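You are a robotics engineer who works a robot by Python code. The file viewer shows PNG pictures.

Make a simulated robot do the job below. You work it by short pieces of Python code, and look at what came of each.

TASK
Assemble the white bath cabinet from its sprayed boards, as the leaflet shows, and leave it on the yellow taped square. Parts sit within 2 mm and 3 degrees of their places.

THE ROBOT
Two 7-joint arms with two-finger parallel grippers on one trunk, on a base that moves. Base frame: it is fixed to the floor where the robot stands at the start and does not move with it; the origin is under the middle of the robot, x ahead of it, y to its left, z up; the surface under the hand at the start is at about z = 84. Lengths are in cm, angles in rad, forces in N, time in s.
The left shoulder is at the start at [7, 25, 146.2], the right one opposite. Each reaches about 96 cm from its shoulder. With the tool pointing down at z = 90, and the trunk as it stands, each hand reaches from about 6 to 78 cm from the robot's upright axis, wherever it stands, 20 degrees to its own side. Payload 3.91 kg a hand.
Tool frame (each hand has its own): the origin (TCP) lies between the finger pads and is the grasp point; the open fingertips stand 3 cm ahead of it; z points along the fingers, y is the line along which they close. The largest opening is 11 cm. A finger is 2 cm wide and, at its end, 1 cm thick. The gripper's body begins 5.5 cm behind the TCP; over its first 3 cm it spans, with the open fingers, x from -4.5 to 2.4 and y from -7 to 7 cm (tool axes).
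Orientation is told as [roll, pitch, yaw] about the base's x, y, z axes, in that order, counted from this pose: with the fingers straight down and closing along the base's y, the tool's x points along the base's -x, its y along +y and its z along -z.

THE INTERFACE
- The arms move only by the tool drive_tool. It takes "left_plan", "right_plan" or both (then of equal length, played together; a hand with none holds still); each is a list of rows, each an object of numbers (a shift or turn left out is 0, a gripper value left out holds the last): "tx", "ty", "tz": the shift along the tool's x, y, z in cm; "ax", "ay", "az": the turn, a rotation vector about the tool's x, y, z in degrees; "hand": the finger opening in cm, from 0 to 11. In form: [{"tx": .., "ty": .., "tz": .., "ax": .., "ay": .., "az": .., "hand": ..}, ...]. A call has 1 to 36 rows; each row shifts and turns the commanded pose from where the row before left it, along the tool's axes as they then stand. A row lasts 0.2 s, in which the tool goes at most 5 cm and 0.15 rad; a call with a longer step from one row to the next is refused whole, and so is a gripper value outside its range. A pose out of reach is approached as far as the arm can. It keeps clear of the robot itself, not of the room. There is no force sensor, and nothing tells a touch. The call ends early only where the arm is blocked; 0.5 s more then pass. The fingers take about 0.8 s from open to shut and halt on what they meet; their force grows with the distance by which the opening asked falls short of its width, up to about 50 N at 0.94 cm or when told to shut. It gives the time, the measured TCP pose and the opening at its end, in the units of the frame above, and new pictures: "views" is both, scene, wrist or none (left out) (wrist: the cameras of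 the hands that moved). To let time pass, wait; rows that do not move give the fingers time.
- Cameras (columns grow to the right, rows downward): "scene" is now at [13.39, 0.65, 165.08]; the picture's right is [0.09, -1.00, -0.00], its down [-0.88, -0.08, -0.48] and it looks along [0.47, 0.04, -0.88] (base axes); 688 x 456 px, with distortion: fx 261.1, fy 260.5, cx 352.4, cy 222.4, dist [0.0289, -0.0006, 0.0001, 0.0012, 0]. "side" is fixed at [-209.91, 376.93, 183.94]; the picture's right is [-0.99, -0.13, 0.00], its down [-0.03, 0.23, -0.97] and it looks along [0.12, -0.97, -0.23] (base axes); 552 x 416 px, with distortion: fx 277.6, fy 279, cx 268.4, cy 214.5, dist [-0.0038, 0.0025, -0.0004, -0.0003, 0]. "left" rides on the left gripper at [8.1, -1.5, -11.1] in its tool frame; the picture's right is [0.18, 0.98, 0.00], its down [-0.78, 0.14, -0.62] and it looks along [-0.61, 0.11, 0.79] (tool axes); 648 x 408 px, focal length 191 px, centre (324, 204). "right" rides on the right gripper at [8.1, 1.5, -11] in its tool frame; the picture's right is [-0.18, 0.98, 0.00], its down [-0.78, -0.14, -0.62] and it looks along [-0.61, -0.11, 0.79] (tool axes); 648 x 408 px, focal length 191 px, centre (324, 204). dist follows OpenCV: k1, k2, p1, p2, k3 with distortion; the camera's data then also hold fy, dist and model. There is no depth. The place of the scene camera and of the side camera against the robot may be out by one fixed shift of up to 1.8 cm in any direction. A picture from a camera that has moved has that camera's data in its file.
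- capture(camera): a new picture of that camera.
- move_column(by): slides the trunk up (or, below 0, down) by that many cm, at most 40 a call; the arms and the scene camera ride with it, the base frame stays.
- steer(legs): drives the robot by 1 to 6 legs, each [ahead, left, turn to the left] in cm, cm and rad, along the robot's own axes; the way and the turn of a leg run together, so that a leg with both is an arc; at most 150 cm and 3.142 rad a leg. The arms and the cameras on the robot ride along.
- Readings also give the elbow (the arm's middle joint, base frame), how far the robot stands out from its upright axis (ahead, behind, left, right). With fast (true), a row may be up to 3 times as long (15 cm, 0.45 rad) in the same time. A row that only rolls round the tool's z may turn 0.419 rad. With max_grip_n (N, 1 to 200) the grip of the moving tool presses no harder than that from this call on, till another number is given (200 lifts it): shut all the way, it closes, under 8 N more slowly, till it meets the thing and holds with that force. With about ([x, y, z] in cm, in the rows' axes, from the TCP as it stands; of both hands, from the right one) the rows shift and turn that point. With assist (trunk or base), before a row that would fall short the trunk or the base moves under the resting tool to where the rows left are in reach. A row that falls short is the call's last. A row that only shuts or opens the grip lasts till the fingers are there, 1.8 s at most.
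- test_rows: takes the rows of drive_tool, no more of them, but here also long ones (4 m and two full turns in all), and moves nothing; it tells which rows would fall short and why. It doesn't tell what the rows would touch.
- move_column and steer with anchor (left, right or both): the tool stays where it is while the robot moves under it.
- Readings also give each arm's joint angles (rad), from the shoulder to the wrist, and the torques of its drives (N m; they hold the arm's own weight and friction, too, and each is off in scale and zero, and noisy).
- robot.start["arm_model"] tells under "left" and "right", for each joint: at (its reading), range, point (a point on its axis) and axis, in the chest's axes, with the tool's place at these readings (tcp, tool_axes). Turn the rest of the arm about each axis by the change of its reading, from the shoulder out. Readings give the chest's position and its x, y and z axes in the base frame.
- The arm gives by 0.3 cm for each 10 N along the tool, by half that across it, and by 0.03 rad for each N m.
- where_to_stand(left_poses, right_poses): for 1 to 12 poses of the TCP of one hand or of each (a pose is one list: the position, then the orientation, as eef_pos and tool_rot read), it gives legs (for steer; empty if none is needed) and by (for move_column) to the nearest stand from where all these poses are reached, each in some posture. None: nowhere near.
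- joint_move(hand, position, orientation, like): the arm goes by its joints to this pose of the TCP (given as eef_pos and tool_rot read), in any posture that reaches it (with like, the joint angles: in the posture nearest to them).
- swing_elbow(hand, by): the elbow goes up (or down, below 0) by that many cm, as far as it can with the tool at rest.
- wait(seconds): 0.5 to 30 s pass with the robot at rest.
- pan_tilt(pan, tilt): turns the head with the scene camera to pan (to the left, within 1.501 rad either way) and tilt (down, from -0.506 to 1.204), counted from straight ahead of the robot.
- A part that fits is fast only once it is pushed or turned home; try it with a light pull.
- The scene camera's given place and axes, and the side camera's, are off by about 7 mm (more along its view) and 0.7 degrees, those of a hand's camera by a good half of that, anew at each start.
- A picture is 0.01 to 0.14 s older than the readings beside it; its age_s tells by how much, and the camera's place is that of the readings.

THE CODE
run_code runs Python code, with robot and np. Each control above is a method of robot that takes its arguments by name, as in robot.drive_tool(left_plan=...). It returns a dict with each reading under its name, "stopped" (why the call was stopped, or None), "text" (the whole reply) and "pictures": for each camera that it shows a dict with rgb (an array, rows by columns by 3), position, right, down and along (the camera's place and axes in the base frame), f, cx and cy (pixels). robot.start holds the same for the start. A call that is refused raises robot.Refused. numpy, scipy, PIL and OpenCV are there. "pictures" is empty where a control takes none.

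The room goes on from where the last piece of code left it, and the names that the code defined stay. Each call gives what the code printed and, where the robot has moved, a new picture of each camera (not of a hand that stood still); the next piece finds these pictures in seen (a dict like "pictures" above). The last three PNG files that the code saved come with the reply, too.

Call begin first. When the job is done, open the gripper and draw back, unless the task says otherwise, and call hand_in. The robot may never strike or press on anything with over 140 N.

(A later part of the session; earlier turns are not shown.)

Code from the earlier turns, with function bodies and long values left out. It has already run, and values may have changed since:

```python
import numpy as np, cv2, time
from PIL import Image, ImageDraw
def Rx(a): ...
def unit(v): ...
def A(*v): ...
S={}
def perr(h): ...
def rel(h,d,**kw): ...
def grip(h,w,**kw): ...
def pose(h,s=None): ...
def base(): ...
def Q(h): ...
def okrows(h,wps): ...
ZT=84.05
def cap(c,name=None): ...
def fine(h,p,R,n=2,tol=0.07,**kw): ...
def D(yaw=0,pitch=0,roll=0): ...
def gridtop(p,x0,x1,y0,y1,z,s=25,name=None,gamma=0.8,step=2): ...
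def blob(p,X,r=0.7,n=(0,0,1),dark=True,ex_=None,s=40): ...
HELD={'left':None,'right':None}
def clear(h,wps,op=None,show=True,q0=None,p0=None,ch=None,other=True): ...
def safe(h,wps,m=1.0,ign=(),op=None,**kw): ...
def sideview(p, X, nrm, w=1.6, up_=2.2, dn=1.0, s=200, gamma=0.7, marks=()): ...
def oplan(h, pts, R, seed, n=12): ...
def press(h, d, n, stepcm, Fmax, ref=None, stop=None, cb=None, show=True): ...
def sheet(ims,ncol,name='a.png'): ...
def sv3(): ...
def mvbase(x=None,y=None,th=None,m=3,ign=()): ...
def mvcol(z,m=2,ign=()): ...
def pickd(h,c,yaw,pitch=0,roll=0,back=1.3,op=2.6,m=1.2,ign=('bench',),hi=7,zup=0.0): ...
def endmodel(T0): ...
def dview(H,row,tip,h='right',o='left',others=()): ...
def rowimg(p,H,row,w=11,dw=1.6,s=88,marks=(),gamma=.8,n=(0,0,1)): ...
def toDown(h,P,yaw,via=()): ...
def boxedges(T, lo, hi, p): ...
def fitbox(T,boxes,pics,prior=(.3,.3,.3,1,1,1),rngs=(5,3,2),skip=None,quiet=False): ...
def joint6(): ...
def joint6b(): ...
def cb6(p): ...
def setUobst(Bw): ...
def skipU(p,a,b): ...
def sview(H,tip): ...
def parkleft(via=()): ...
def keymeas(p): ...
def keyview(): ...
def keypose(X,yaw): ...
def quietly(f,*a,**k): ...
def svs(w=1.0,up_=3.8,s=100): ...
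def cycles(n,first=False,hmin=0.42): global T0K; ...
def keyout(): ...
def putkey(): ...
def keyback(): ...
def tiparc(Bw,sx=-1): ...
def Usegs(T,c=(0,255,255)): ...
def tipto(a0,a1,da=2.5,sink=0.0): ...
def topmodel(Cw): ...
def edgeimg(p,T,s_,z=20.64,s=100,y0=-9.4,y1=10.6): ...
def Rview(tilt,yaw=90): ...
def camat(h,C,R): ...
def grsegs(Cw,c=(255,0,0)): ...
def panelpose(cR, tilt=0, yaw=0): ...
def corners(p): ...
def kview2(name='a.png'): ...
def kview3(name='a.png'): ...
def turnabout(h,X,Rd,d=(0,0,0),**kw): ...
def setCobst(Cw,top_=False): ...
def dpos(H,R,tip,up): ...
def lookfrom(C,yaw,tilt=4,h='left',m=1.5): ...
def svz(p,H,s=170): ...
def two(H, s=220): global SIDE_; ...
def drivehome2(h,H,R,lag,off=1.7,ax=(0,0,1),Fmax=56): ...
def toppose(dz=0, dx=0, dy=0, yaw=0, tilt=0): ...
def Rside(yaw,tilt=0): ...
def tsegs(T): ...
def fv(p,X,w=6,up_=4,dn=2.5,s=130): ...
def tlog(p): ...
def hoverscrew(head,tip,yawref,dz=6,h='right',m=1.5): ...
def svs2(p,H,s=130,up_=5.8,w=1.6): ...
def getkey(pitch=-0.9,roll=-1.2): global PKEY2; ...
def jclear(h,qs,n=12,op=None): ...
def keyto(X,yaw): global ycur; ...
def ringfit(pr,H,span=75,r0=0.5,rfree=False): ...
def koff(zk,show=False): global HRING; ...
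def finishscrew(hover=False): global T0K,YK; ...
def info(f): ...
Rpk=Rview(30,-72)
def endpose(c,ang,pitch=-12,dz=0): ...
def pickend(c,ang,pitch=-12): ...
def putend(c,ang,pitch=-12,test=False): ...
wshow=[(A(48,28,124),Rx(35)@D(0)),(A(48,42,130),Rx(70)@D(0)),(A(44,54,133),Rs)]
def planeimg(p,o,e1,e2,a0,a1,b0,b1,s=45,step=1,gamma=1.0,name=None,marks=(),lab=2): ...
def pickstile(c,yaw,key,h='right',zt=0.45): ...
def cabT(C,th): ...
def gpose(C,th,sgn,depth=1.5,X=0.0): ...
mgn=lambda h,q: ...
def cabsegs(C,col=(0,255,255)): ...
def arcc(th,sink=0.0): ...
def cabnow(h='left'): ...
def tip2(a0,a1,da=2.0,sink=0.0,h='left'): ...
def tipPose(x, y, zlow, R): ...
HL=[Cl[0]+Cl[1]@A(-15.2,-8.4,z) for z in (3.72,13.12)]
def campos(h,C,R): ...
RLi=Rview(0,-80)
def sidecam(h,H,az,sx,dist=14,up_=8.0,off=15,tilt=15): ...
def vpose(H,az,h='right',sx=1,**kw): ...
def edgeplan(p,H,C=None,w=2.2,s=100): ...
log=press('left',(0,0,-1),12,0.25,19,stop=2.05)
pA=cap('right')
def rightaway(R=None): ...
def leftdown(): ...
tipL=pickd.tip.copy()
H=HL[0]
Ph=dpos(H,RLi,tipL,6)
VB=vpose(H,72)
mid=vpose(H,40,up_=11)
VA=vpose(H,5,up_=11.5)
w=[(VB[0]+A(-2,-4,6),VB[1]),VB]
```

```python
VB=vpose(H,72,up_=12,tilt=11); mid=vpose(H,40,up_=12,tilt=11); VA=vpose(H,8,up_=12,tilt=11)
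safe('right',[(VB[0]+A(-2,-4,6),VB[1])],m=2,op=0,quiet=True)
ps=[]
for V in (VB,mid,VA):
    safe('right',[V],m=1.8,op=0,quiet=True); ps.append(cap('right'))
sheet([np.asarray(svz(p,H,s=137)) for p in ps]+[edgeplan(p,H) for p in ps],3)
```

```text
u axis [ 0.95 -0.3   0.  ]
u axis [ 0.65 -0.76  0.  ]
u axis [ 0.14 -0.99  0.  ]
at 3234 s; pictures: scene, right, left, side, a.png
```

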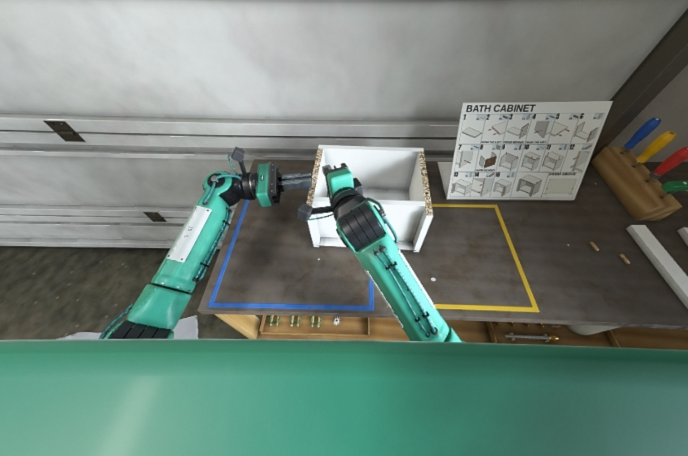

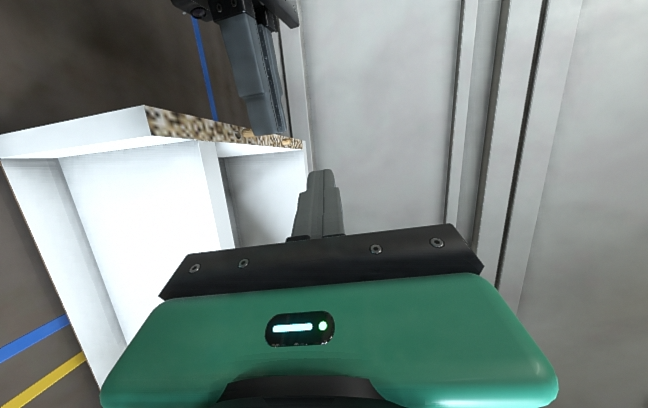

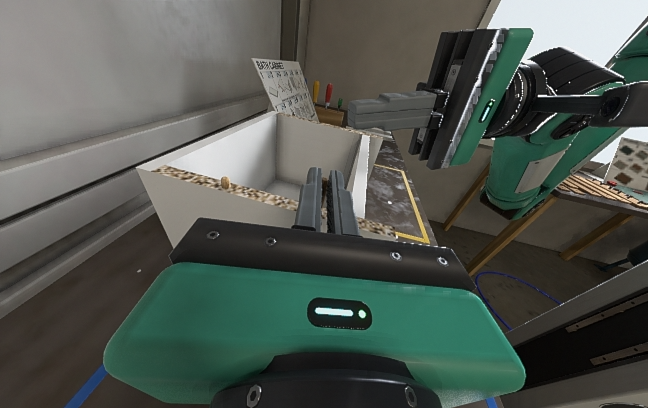

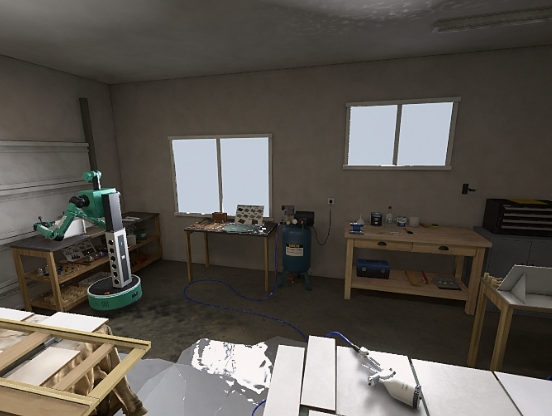

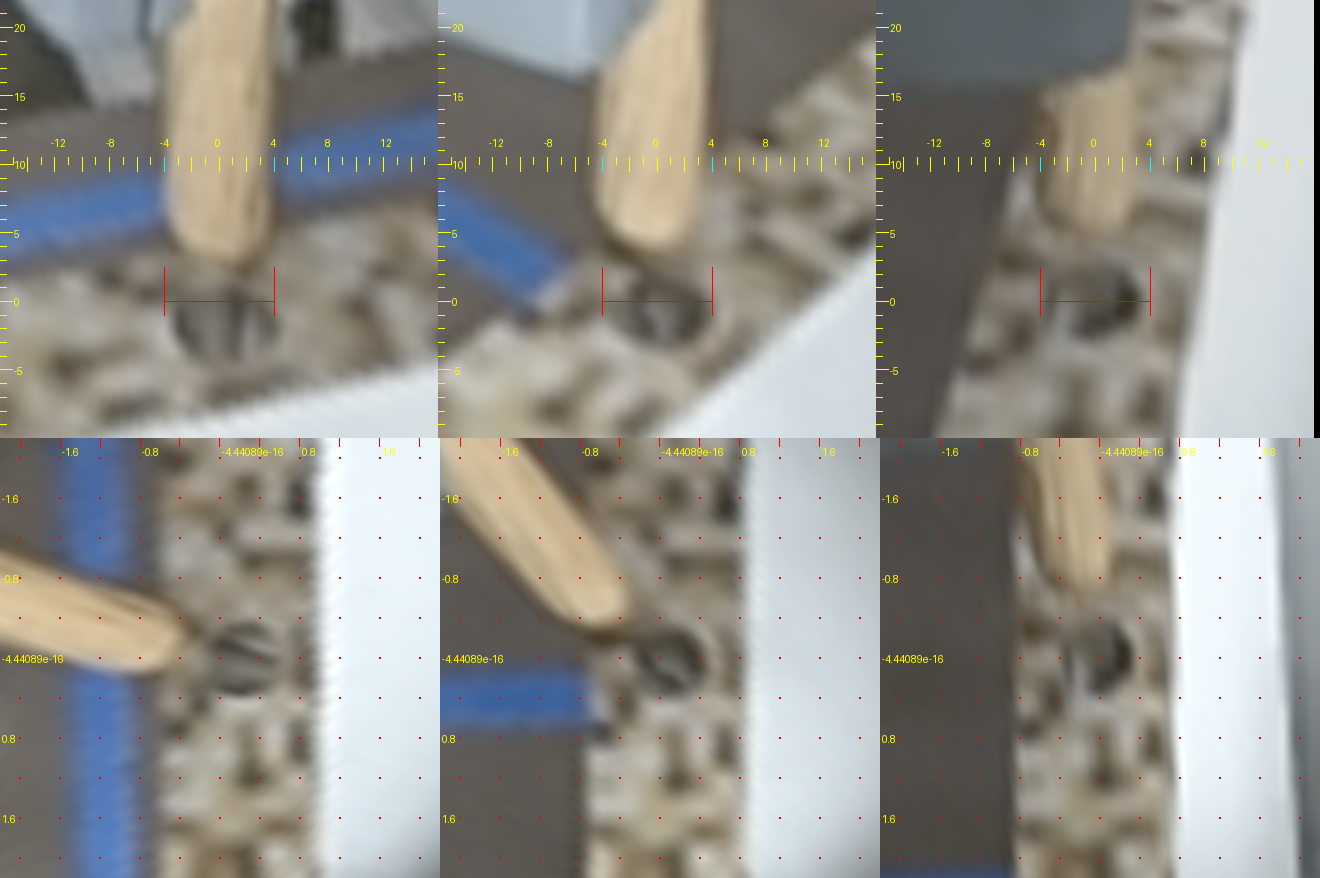

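```python
rel('left',(0.06,-0.025,0),quiet=True)
p0=cap('left')['tcp'][0]
log=press('left',(0,0,-1),12,0.25,19,stop=2.0)
p1=cap('left')['tcp'][0]; print((p1-p0).round(2))
if log[-1][0]>1.4:
    rel('right',(-2,-3,2),quiet=True)
    drivehome2('left',H,RLi,log[-1][1])
pA=cap('right'); Image.fromarray(np.asarray(svz(pA,H))).save('a.png')
```

```text
press (travel,lag,N) [(0.26, -0.01, 0), (0.57, -0.07, 0), (0.87, -0.12, 1), (0.94, 0.06, 4), (1.18, 0.07, 6), (1.26, 0.24, 7), (1.38, 0.37, 13), (1.55, 0.45, 13), (1.85, 0.4, 15), (2.01, 0.49, 17)]
[ 0.04  0.1  -2.01]
left opening 2.39
left opening 0.0
clear {'B': 2.0, 'SL': 0.7} ikerr 0.00 marg 0.82 q [ 0.36  0.42 -0.29  1.49 -1.14  1.18 -1.4 ]
left fine [ 69.16 110.83 105.27] e [ 0.03 -0.19 -0.08] [-0.02 -0.18  0.18]
press (travel,lag,N) [(0.19, 0.21, 2), (0.2, 0.6, 12), (0.42, 0.78, 20), (0.53, 1.07, 27), (0.78, 1.22, 32), (0.99, 1.41, 35), (1.18, 1.62, 39), (1.35, 1.85, 44), (1.35, 2.25, 50), (1.37, 2.63, 58)]
finger over face 0.93
u axis [ 0.29 -0.96  0.  ]
at 3256 s; pictures: scene, right, left, side, a.png
```

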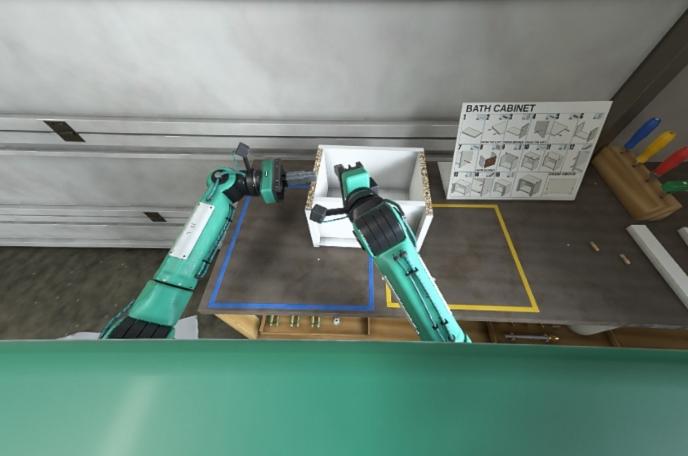

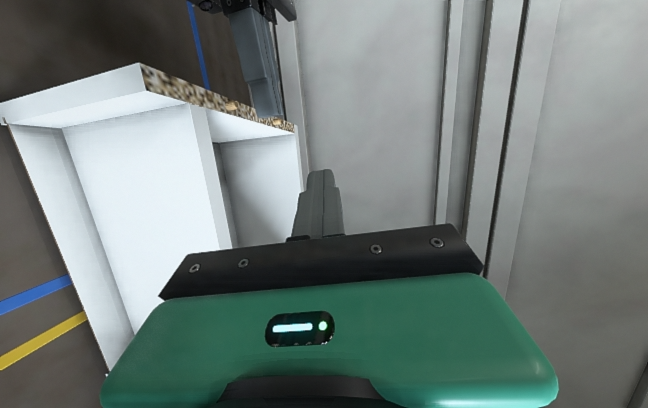

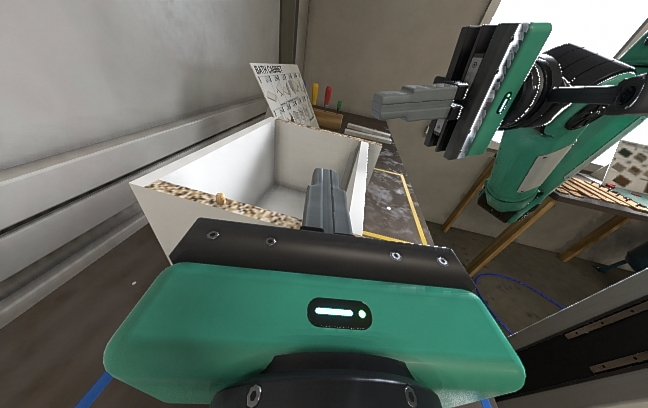

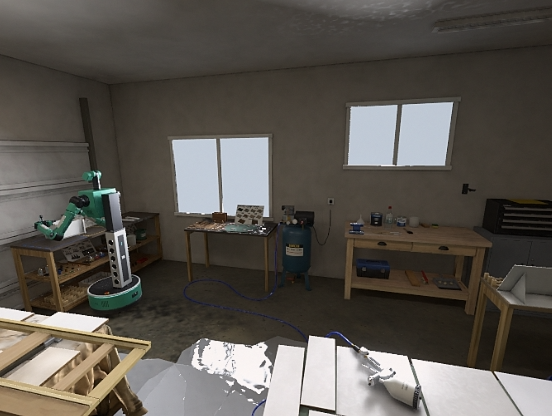

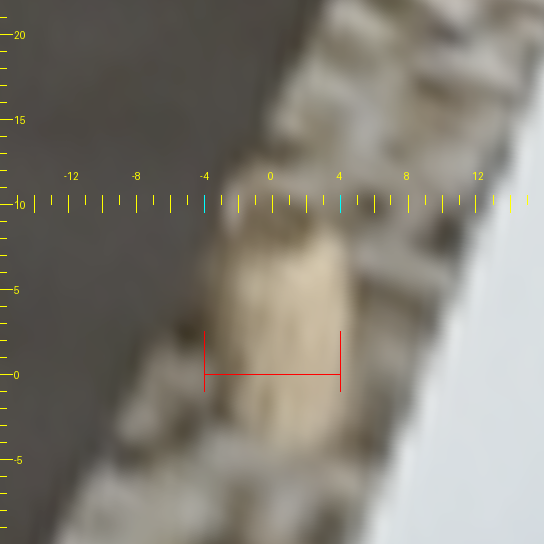

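```python
rightaway()
P,R=pose('left'); safe('left',[(P+A(0,3,7),R)],m=0.5,quiet=True)
mvcol(136)
def parkL():
    b=base(); cz=S['chest position'][2]
    w=oplan('left',[A(b[0]+52,b[1]+24,cz-10),A(b[0]+44,b[1]+24,cz-3)],Rpk,[1.08,1.45,-0.83,2.29,-0.94,0.86,-0.57])
    safe('left',w,m=2,quiet=True)
parkL(); print(Q('left').round(2))
mvbase(-4,48,0,m=2)
def rightdown(P,yaw=0,via=()):
    w=oplan('right',list(via)+[P],D(yaw),[1.3,0.9,-1.3,1.7,1.5,-1.6,0.8])
    safe('right',w,m=2,quiet=True)
grip('right',6.0,max_grip_n=200)
rightdown(A(58,12,103),0,via=[A(54,18,116)]); print(Q('right').round(2))
pr=cap('right')
gridtop(pr,42,76,-6,26,ZT+2.0,s=25,name='a.png');
```

```text
chest z 136.1
[ 0.51  1.12 -0.07  2.3  -1.2   1.2  -0.36]
baseW [-3.13 47.74  0.94]
right opening 5.95
[ 0.81  0.84 -0.8   1.6   1.09 -1.72  0.55]
at 3273 s; pictures: scene, right, left, side, a.png
```

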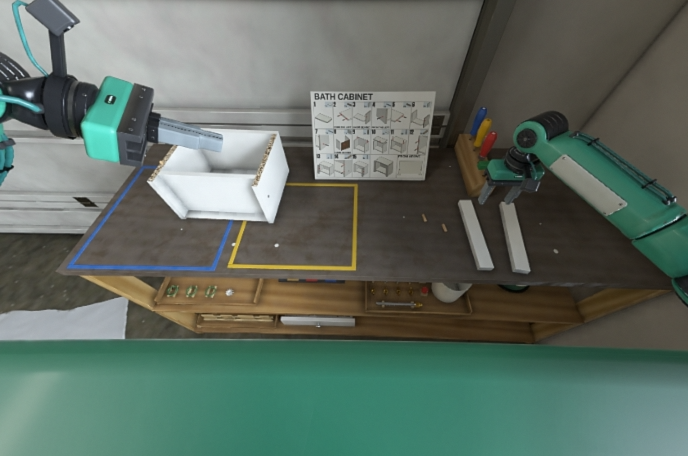

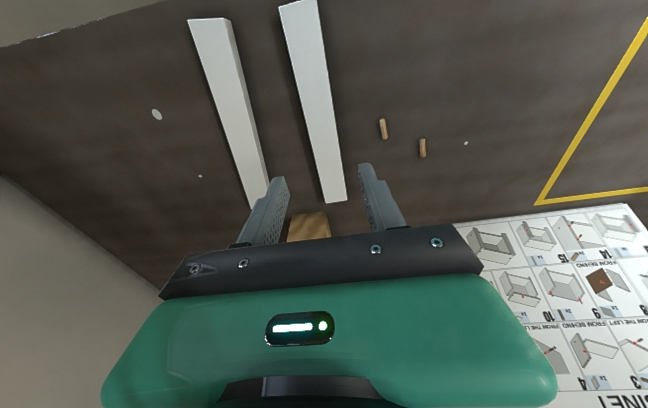

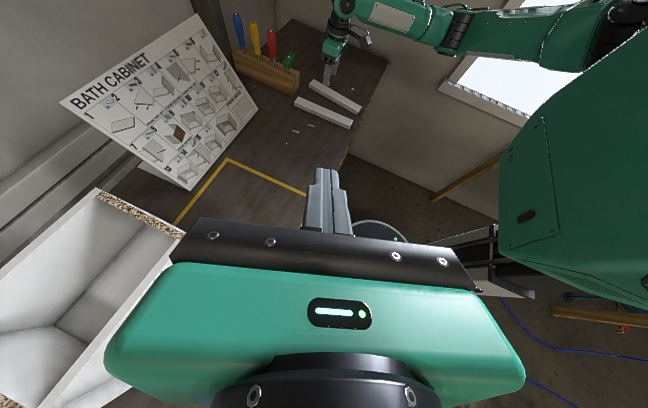

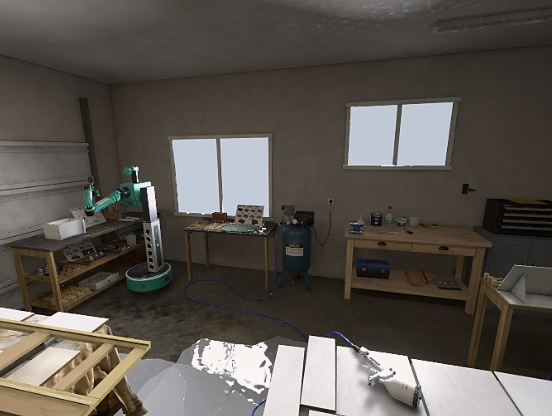

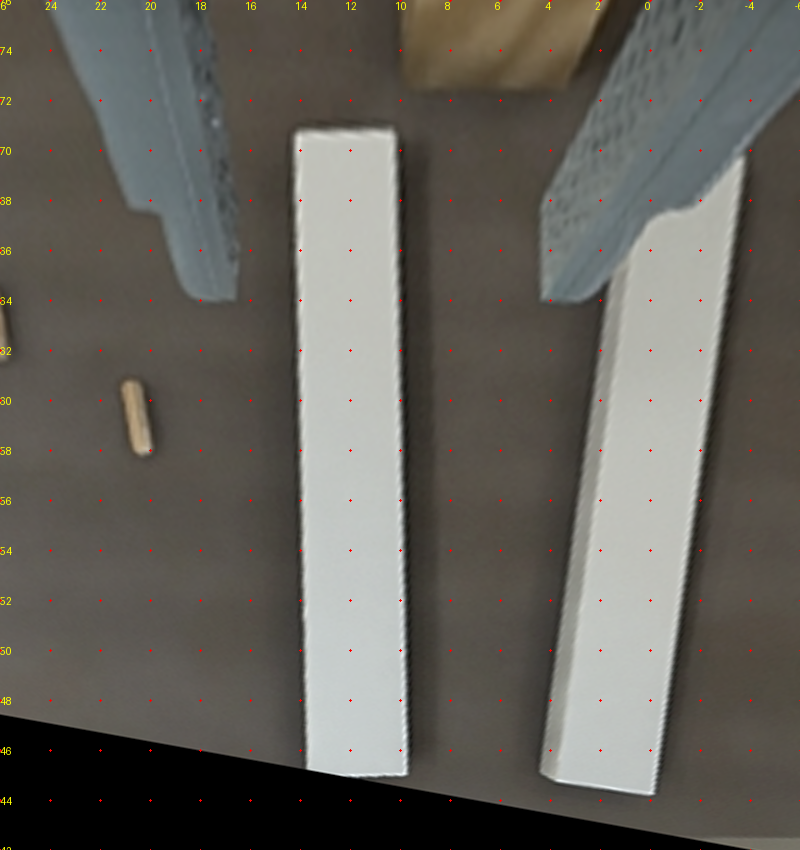

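```python
PS1=pickstile((57.25,11.97),1.0,'st1',zt=0.4)
zu=PS1[0][2]-ZT; print('underside in tool',zu)
safe('right',[(A(54,16,110),D(0))]+wshow,m=2,quiet=True)
pl=cap('left'); P,R=cap('right')['tcp']
sheet([planeimg(pl,P+R[:,2]*zu,R[:,0],R[:,1],-15,15,-3,3),planeimg(pl,P+R[:,2]*zu,R[:,0],R[:,1],-6.75,6.75,-2.5,2.5,s=100,step=0.5,lab=1)],1)
print(blob(pl,P+R@A(-4.7,0,zu),r=0.8,n=R[:,2],ex_=R[:,0]))
```

```text
right fine [57.28 11.89 89.63] e [ 0.03 -0.08 -0.02] [-0.11  0.06 -0.09]
right fine [57.28 11.93 87.42] e [ 0.03 -0.04 -0.03] [ 0.35  0.09 -0.1 ]
right opening 3.9
underside in tool 3.4000000000000057
(array([ 47.84,  57.86, 133.86]), np.float64(0.8368283871884005))
at 3285 s; pictures: scene, right, side, a.png
```

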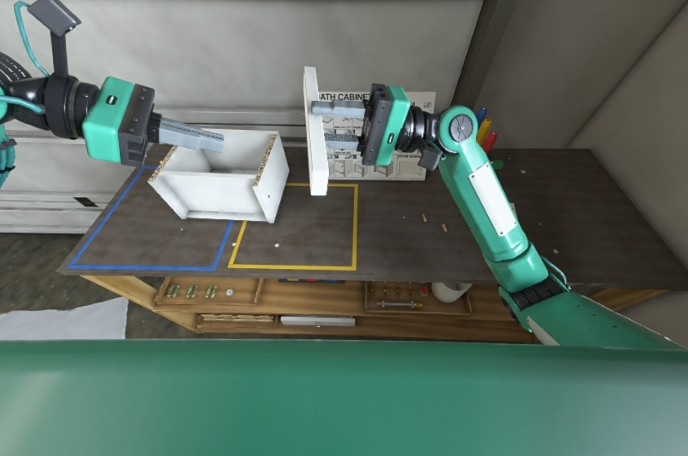

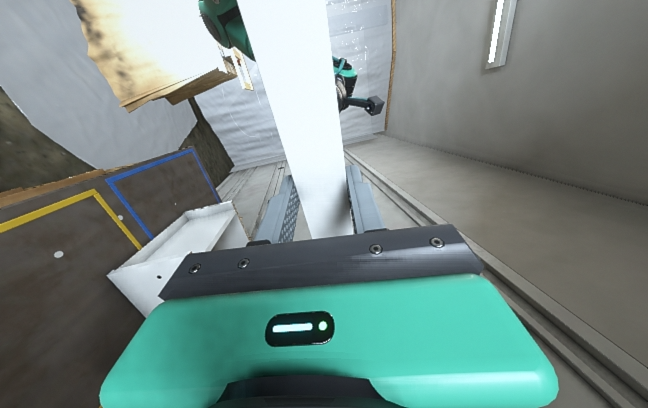

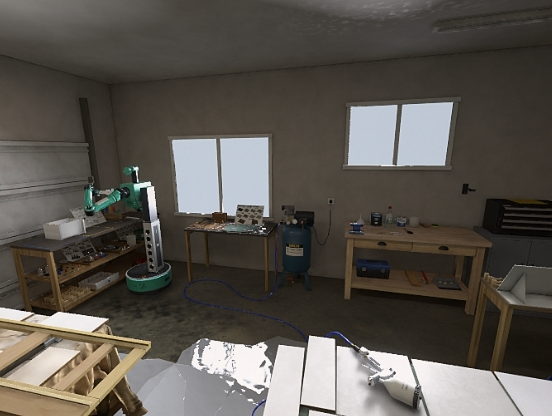

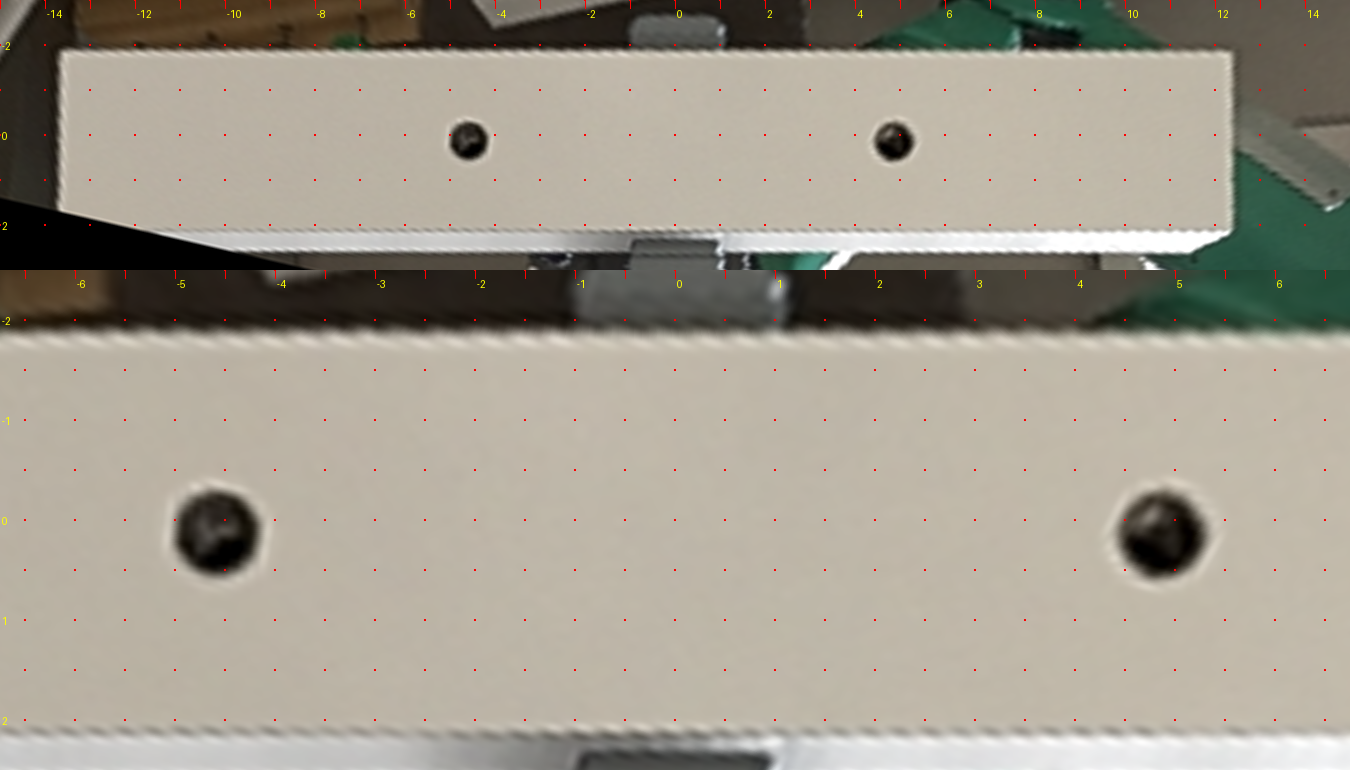

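```python
SM=A(0.1,0,3.4)
safe('right',[wshow[1],(A(52,36,124),Rx(35)@D(0)),(A(58,40,118),D(0))],m=2,quiet=True)
mvbase(8.5,100,0,m=2)
def stpose(Hs,up_,dx=0,dy=0,dyaw=0):
    M=(Hs[0]+Hs[1])/2; d=Hs[1]-Hs[0]; R=D(np.degrees(np.arctan2(d[1],d[0]))+dyaw)
    return M+A(dx,dy,up_)-R@SM,R
ML=(HL[0]+HL[1])/2
print(pose('right')[0].round(1),pose('left')[0].round(1))
V1=sidecam('left',ML,-85,-1,dist=21,up_=-1.0,off=10,tilt=0)
V2=sidecam('left',ML,-35,-1,dist=25,up_=-1.0,off=10,tilt=0)
w=oplan('left',[A(58,130,122),V1[0]+A(-2,4,8),V1[0]],V1[1],[0.9,0.4,-0.7,1.2,1.9,-0.9,0.3])
print(V1[0].round(1),V2[0].round(1))
print(okrows('left',w)); clear('left',w,op=0)
print(okrows('left',w+[V2])); clear('left',w+[V2],op=0)
```

```text
baseW [ 8.14 98.29  0.42]
[ 69.5  90.2 118.1] [ 52.  122.6 133.2]
[ 79.4 118.3  99.6] [ 67.2 121.4  99.6]
(True, 'every row is in reach')
clear {'SL': 5.5} ikerr 0.00 marg 0.11 q [ 0.92  0.11  0.42  0.34  1.17 -1.9  -0.35]
(True, 'every row is in reach')
clear {'SL': 5.5} ikerr 0.00 marg 0.05 q [ 0.23 -0.35  0.71  1.69  1.15 -1.5   0.06]
at 3293 s; pictures: scene, right, left, side
```

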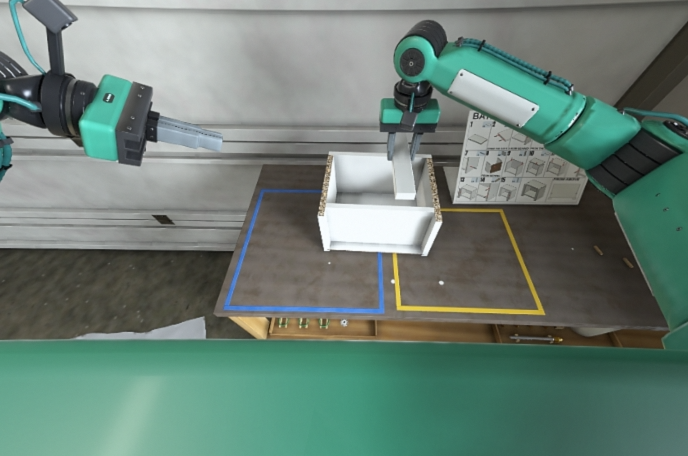

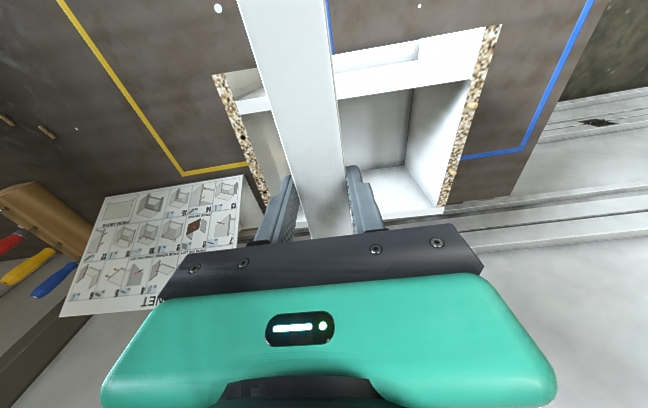

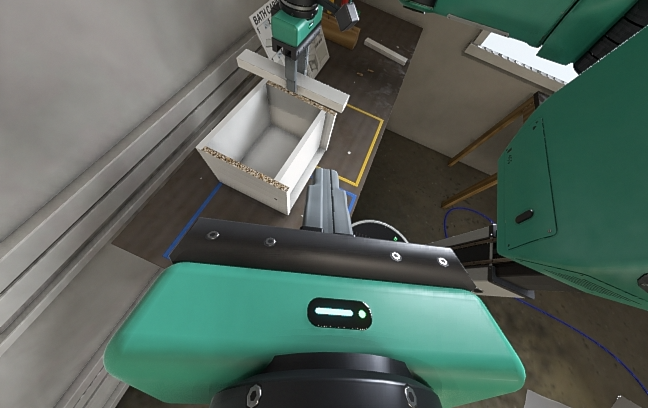

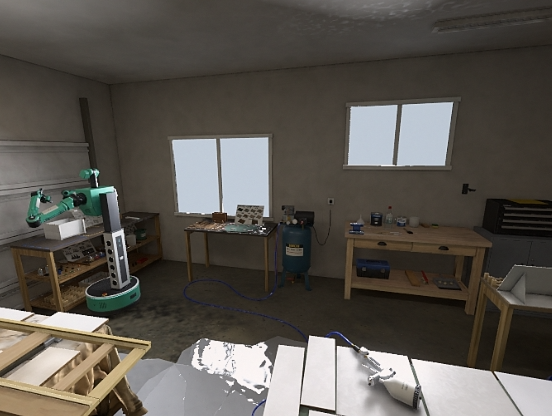

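```python
mvcol(131)
V1=sidecam('left',ML,-72,-1,dist=19.5,up_=-1.5,off=10,tilt=0)
V2=sidecam('left',ML,-32,-1,dist=24,up_=-1.5,off=10,tilt=0)
w=oplan('left',[A(58,130,120),V1[0]+A(-2,4,8),V1[0]],V1[1],[0.9,0.4,-0.7,1.2,1.9,-0.9,0.3])
clear('left',w,op=0)
safe('left',w,m=2,op=0,quiet=True); print(Q('left').round(2))
safe('right',[(stpose(HL,8)[0]+A(0,-5,0),stpose(HL,8)[1]),stpose(HL,5),stpose(HL,2.0)],m=1.2,step=2.5,quiet=True); fine('right',*stpose(HL,1.6))
print(Q('right').round(2))
p1=cap('left')
def lowview(p,H,w=1.3,up_=2.4,dn=0.8,s=160):
    n=p['position']-H; n[2]=0; n=unit(n)
    return np.asarray(sideview(p,H,n,w=w,up_=up_,dn=dn,s=s,gamma=0.7))
sheet([np.asarray(svz(p1,H)) for H in HL],2)
```

```text
chest z 130.74
clear {'SL': 4.9} ikerr 0.00 marg 0.26 q [ 0.59  0.25 -0.09  1.02  1.83 -1.5   0.03]
[ 0.58  0.26 -0.09  1.03  1.83 -1.5   0.03]
right fine [ 74.26 109.04 107.02] e [ 0.04 -0.14 -0.03] [ 0.18 -0.05 -0.17]
[ 1.39 -0.03 -1.39  1.08  1.32 -1.64  1.13]
u axis [-1.   -0.06  0.  ]
u axis [-0.87 -0.48  0.  ]
at 3310 s; pictures: scene, right, left, side, a.png
```

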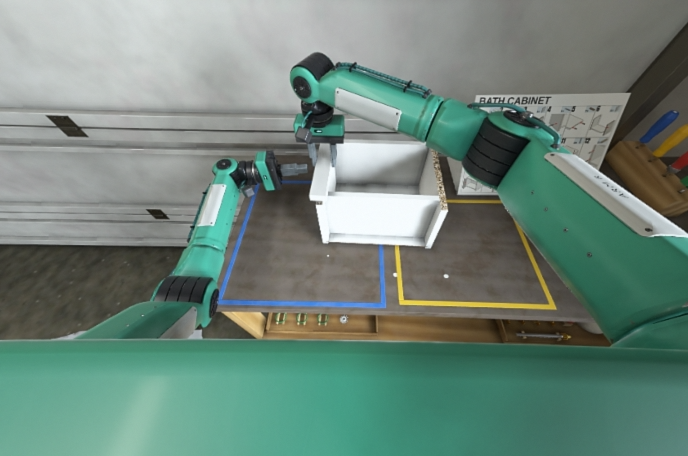

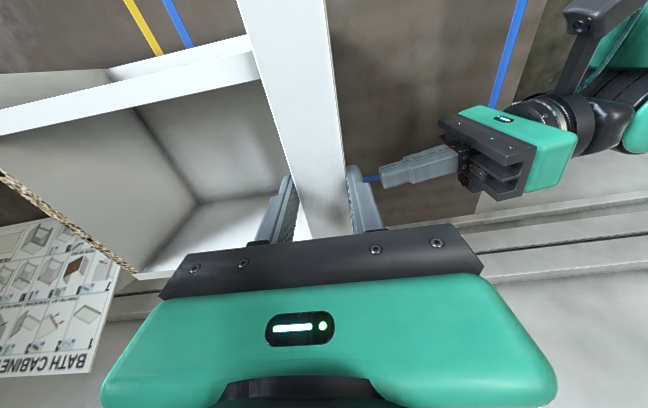

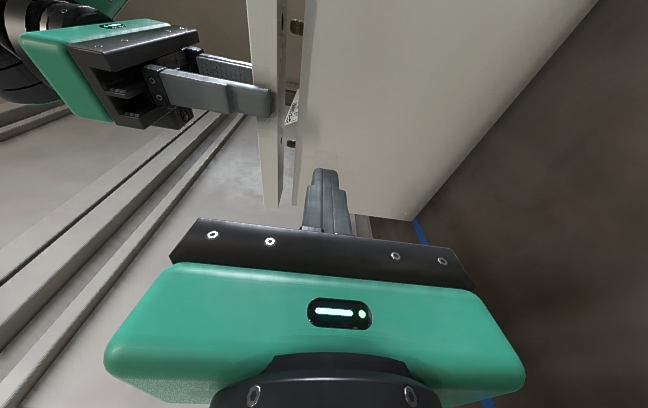

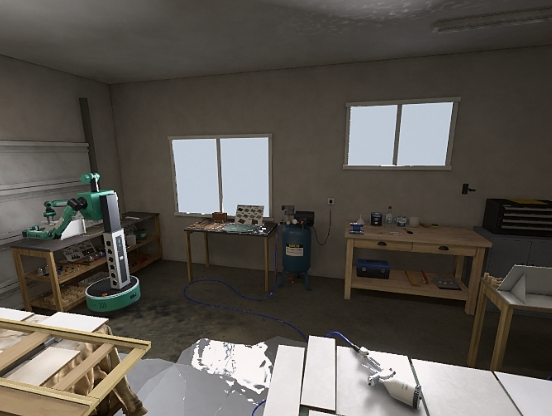

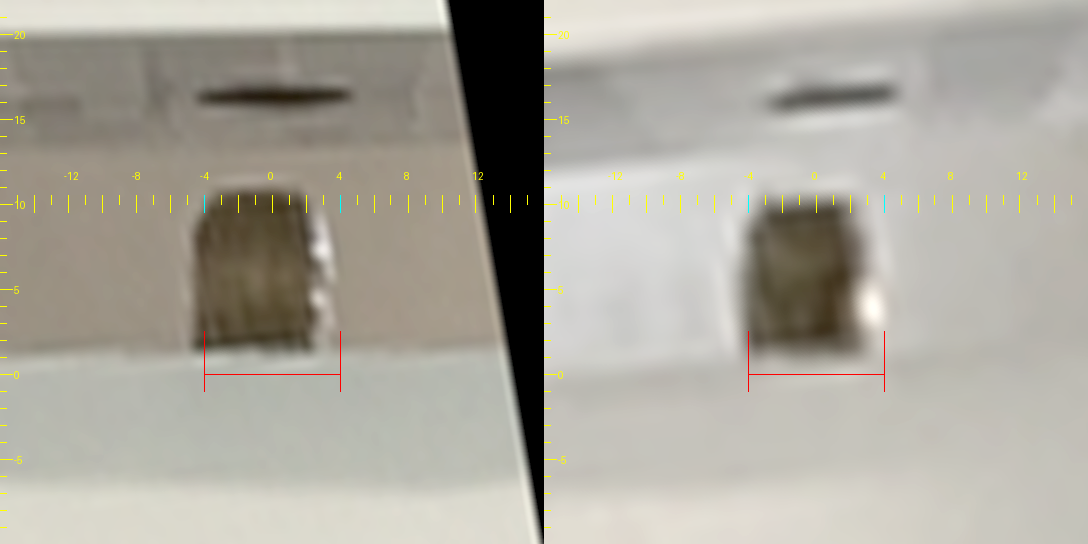

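```python
t0=cap('right')['tcp'][0]
rel('right',(0.07,0.14,-0.2),quiet=True)
print((cap('right')['tcp'][0]-t0).round(2))
p1=cap('left')
safe('left',[V2],m=2,op=0,quiet=True); p2=cap('left')
sheet([np.asarray(svz(p,H,s=150)) for p in (p1,p2) for H in HL],2)
```

```text
[-0.03  0.26 -0.14]
u axis [-1.   -0.06  0.  ]
u axis [-0.87 -0.48  0.  ]
u axis [-0.62 -0.78  0.  ]
u axis [-0.46 -0.89  0.  ]
at 3312 s; pictures: scene, left, side, a.png
```

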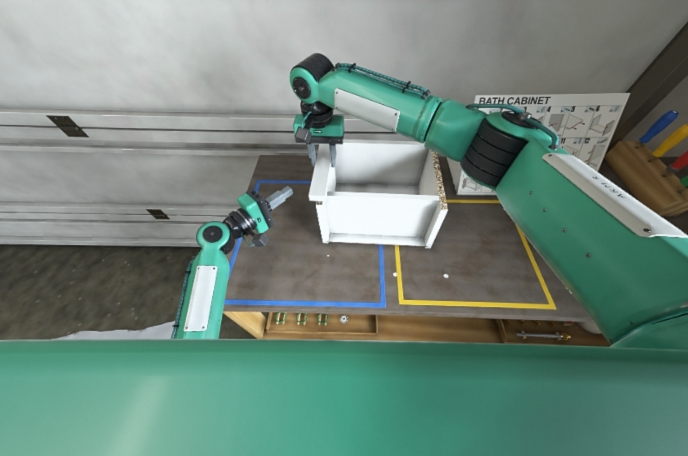

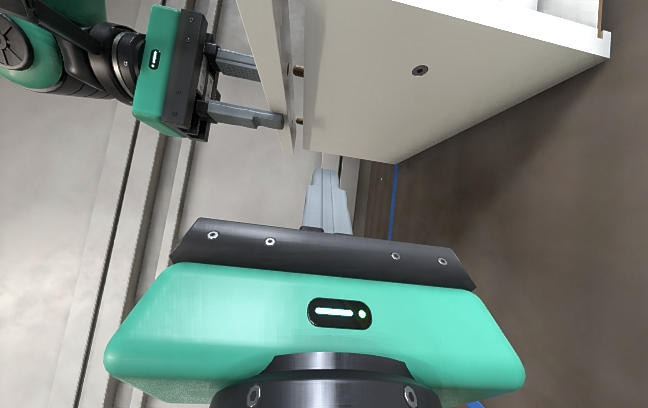

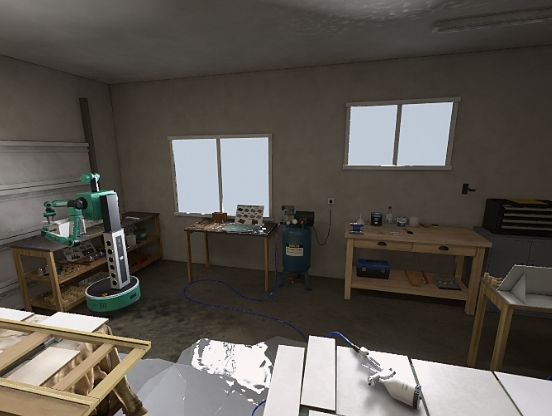

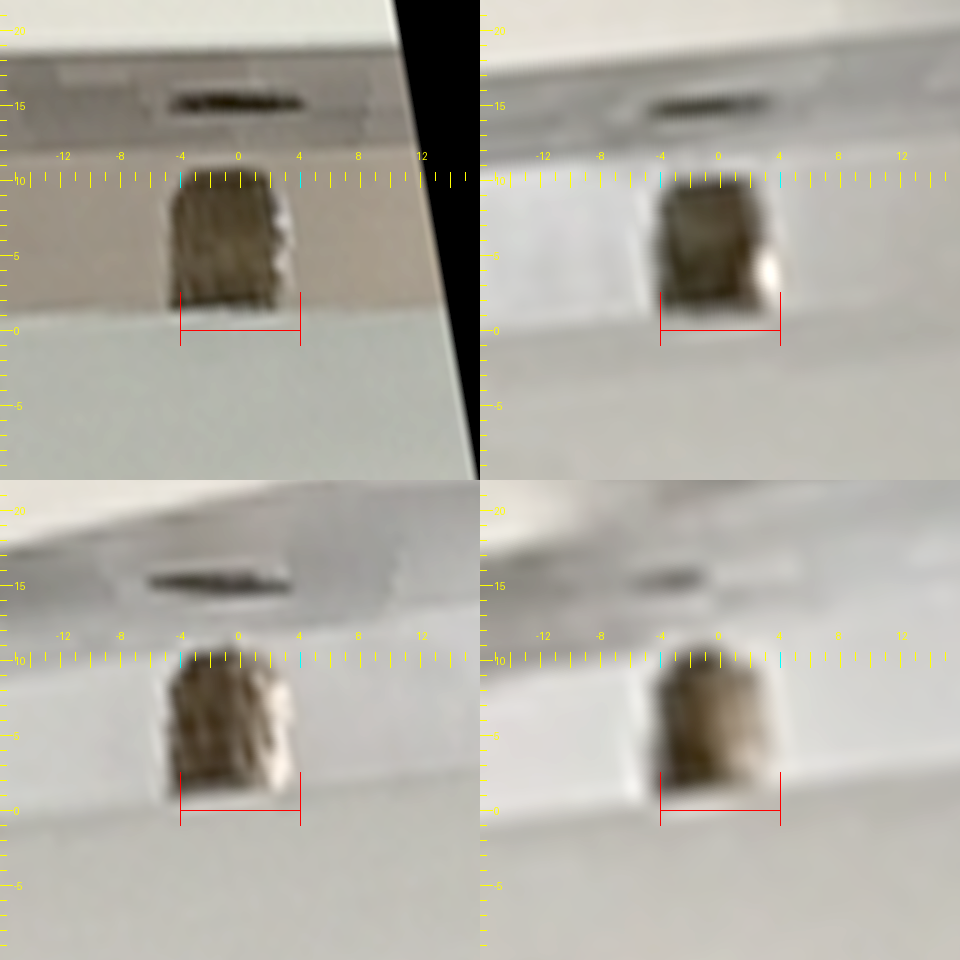

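```python
t0=cap('right')['tcp'][0]; tgt=t0+A(0.055,-0.11,0)
def nudge(h,tgt,n=4,tol=0.045,dz=0.0):
    for i in range(n):
        e=tgt-cap(h)['tcp'][0]; e[2]=0
        if np.abs(e).max()<tol: break
        rel(h,e*0.7+A(0,0,dz),quiet=True)
    e=cap(h)['tcp'][0]-tgt; print('nudged',i,e.round(2)); return e
nudge('right',tgt)
p2a=cap('left')
t1=cap('right')['tcp'][0]
log=press('right',(0,0,-1),10,0.2,26,stop=1.6)
print((cap('right')['tcp'][0]-t1).round(2))
p2=cap('left')
sheet([np.asarray(svz(p,H,s=150)) for p in (p2a,p2) for H in HL],2)
```

```text
nudged 1 [-0.04  0.01  0.05]
press (travel,lag,N) [(0.21, -0.01, 1), (0.43, -0.03, 1), (0.67, -0.07, 0), (0.7, 0.1, 4), (0.74, 0.26, 9), (0.92, 0.28, 11), (0.91, 0.49, 15), (0.95, 0.65, 17), (1.05, 0.75, 19), (1.1, 0.9, 22)]
[ 0.12 -0.02 -1.1 ]
u axis [-0.62 -0.78  0.  ]
u axis [-0.46 -0.89  0.  ]
u axis [-0.62 -0.78  0.  ]
u axis [-0.46 -0.89  0.  ]
at 3317 s; pictures: scene, right, side, a.png
```

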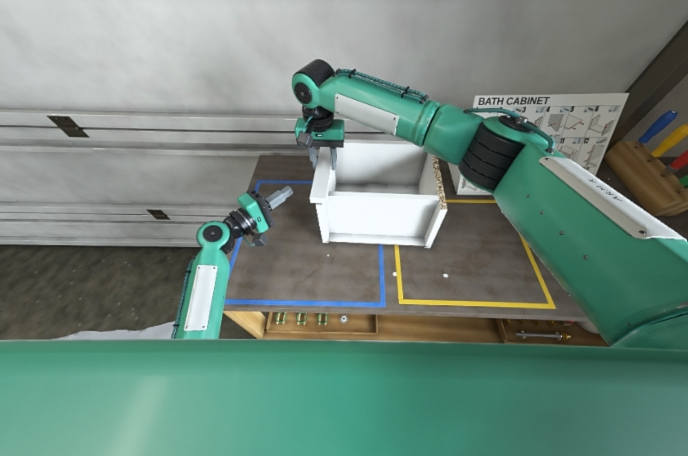

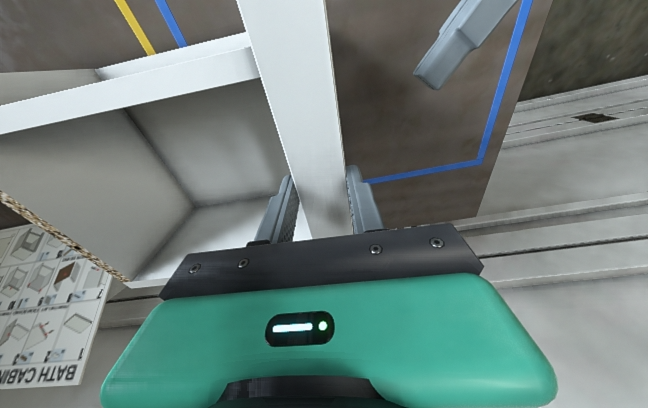

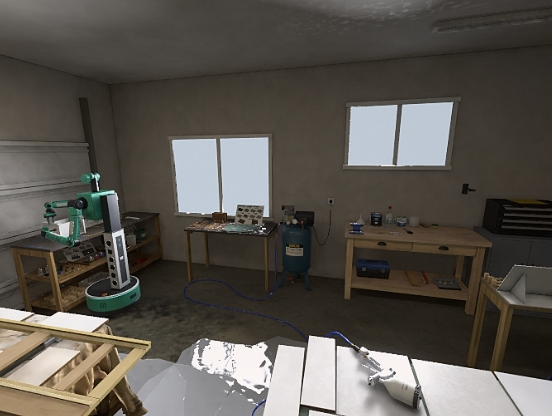

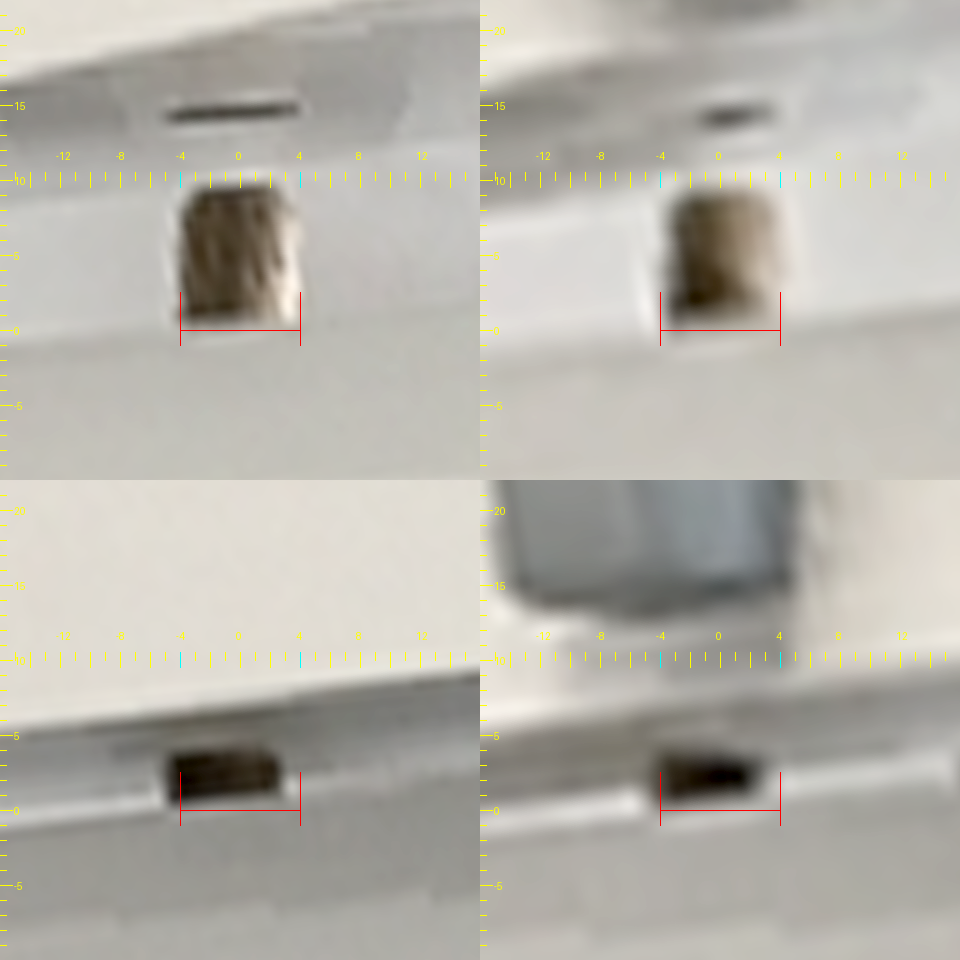

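```python
log2=press('right',(0,0,-1),8,0.2,32)
print((cap('right')['tcp'][0]-t1).round(2),perr('right'))
p2=cap('left')
sheet([np.asarray(svz(p2,H,s=150)) for H in HL],2)
```

```text
press (travel,lag,N) [(0.03, 0.17, 3), (0.1, 0.3, 4), (0.16, 0.44, 9), (0.18, 0.62, 11), (0.35, 0.65, 15), (0.37, 0.83, 17), (0.32, 1.08, 19), (0.36, 1.24, 23)]
[ 0.07 -0.11 -1.46] (array([-0.1 , -0.16,  2.23]), array([ 0.46, -0.07, -0.2 ]))
u axis [-0.62 -0.79  0.  ]
u axis [-0.45 -0.89  0.  ]
at 3320 s; pictures: scene, right, side, a.png
```

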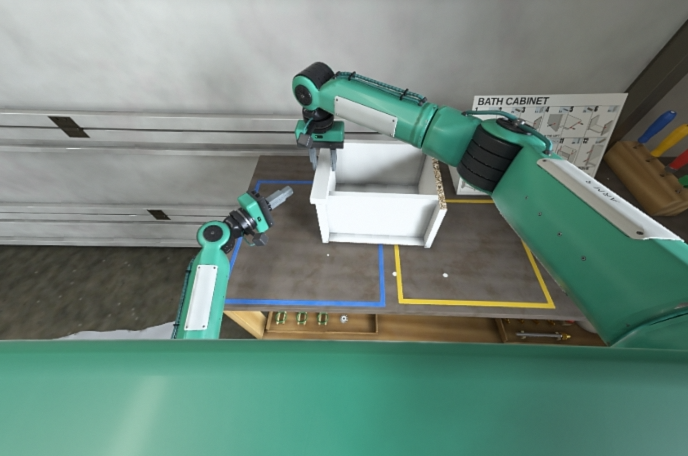

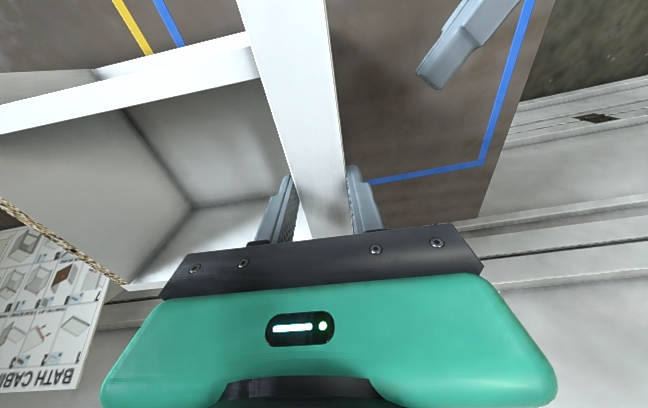

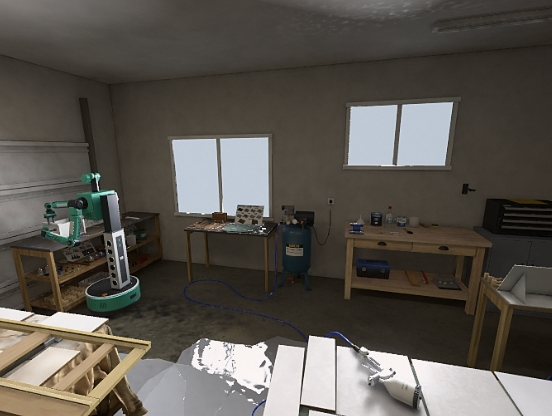

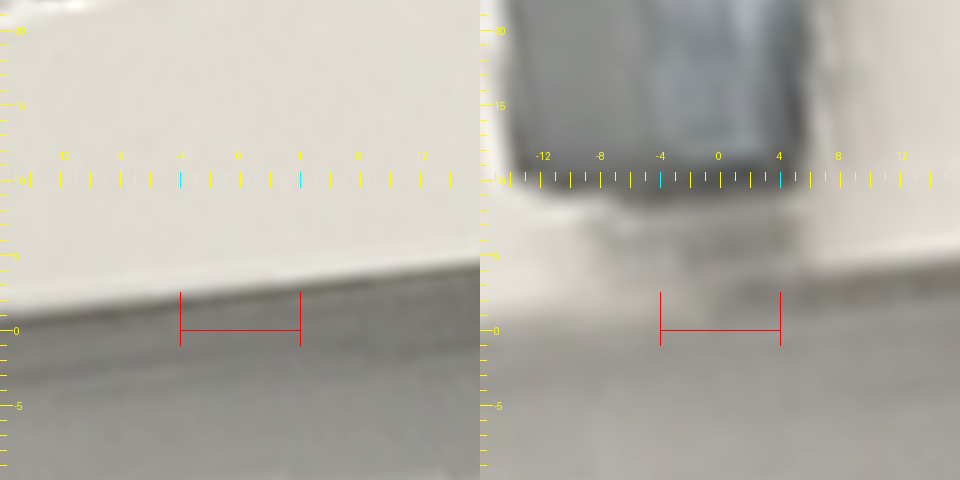

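```python
log3=press('right',(0,0,-1),3,0.25,18)
zseat=cap('right')['tcp'][0][2]
lag=perr('right')[0][2]; print('lag',lag,'z',zseat,'nominal',stpose(HL,0)[0][2])
rel('right',(0,0,lag-0.05),step=0.6,quiet=True); print(perr('right'),cap('right')['tcp'][0][2])
logp=press('right',(0,0,1),4,0.12,7)
p2=cap('left')
rel('right',(0,0,-0.12*len(logp)),quiet=True)
grip('right',4.6); grip('right',6.0); HELD['right']=None
rel('right',(0,0,3.2),step=1.5,quiet=True)
sheet([np.asarray(svz(p2,H,s=150)) for H in HL],2)
```

```text
press (travel,lag,N) [(0.01, 0.24, 5), (0.03, 0.47, 11), (0.02, 0.73, 13)]
lag 2.9600000000000364 z 105.46777107593051 nominal 105.45000000000002
(array([0.07, 0.06, 0.01]), array([ 0.27, -0.35, -0.25])) 105.45964239630094
press (travel,lag,N) [(-0.0, 0.12, 6), (-0.0, 0.24, 10)]
right opening 4.64
right opening 6.04
u axis [-0.62 -0.78  0.  ]
u axis [-0.46 -0.89  0.  ]
at 3327 s; pictures: scene, right, side, a.png
```

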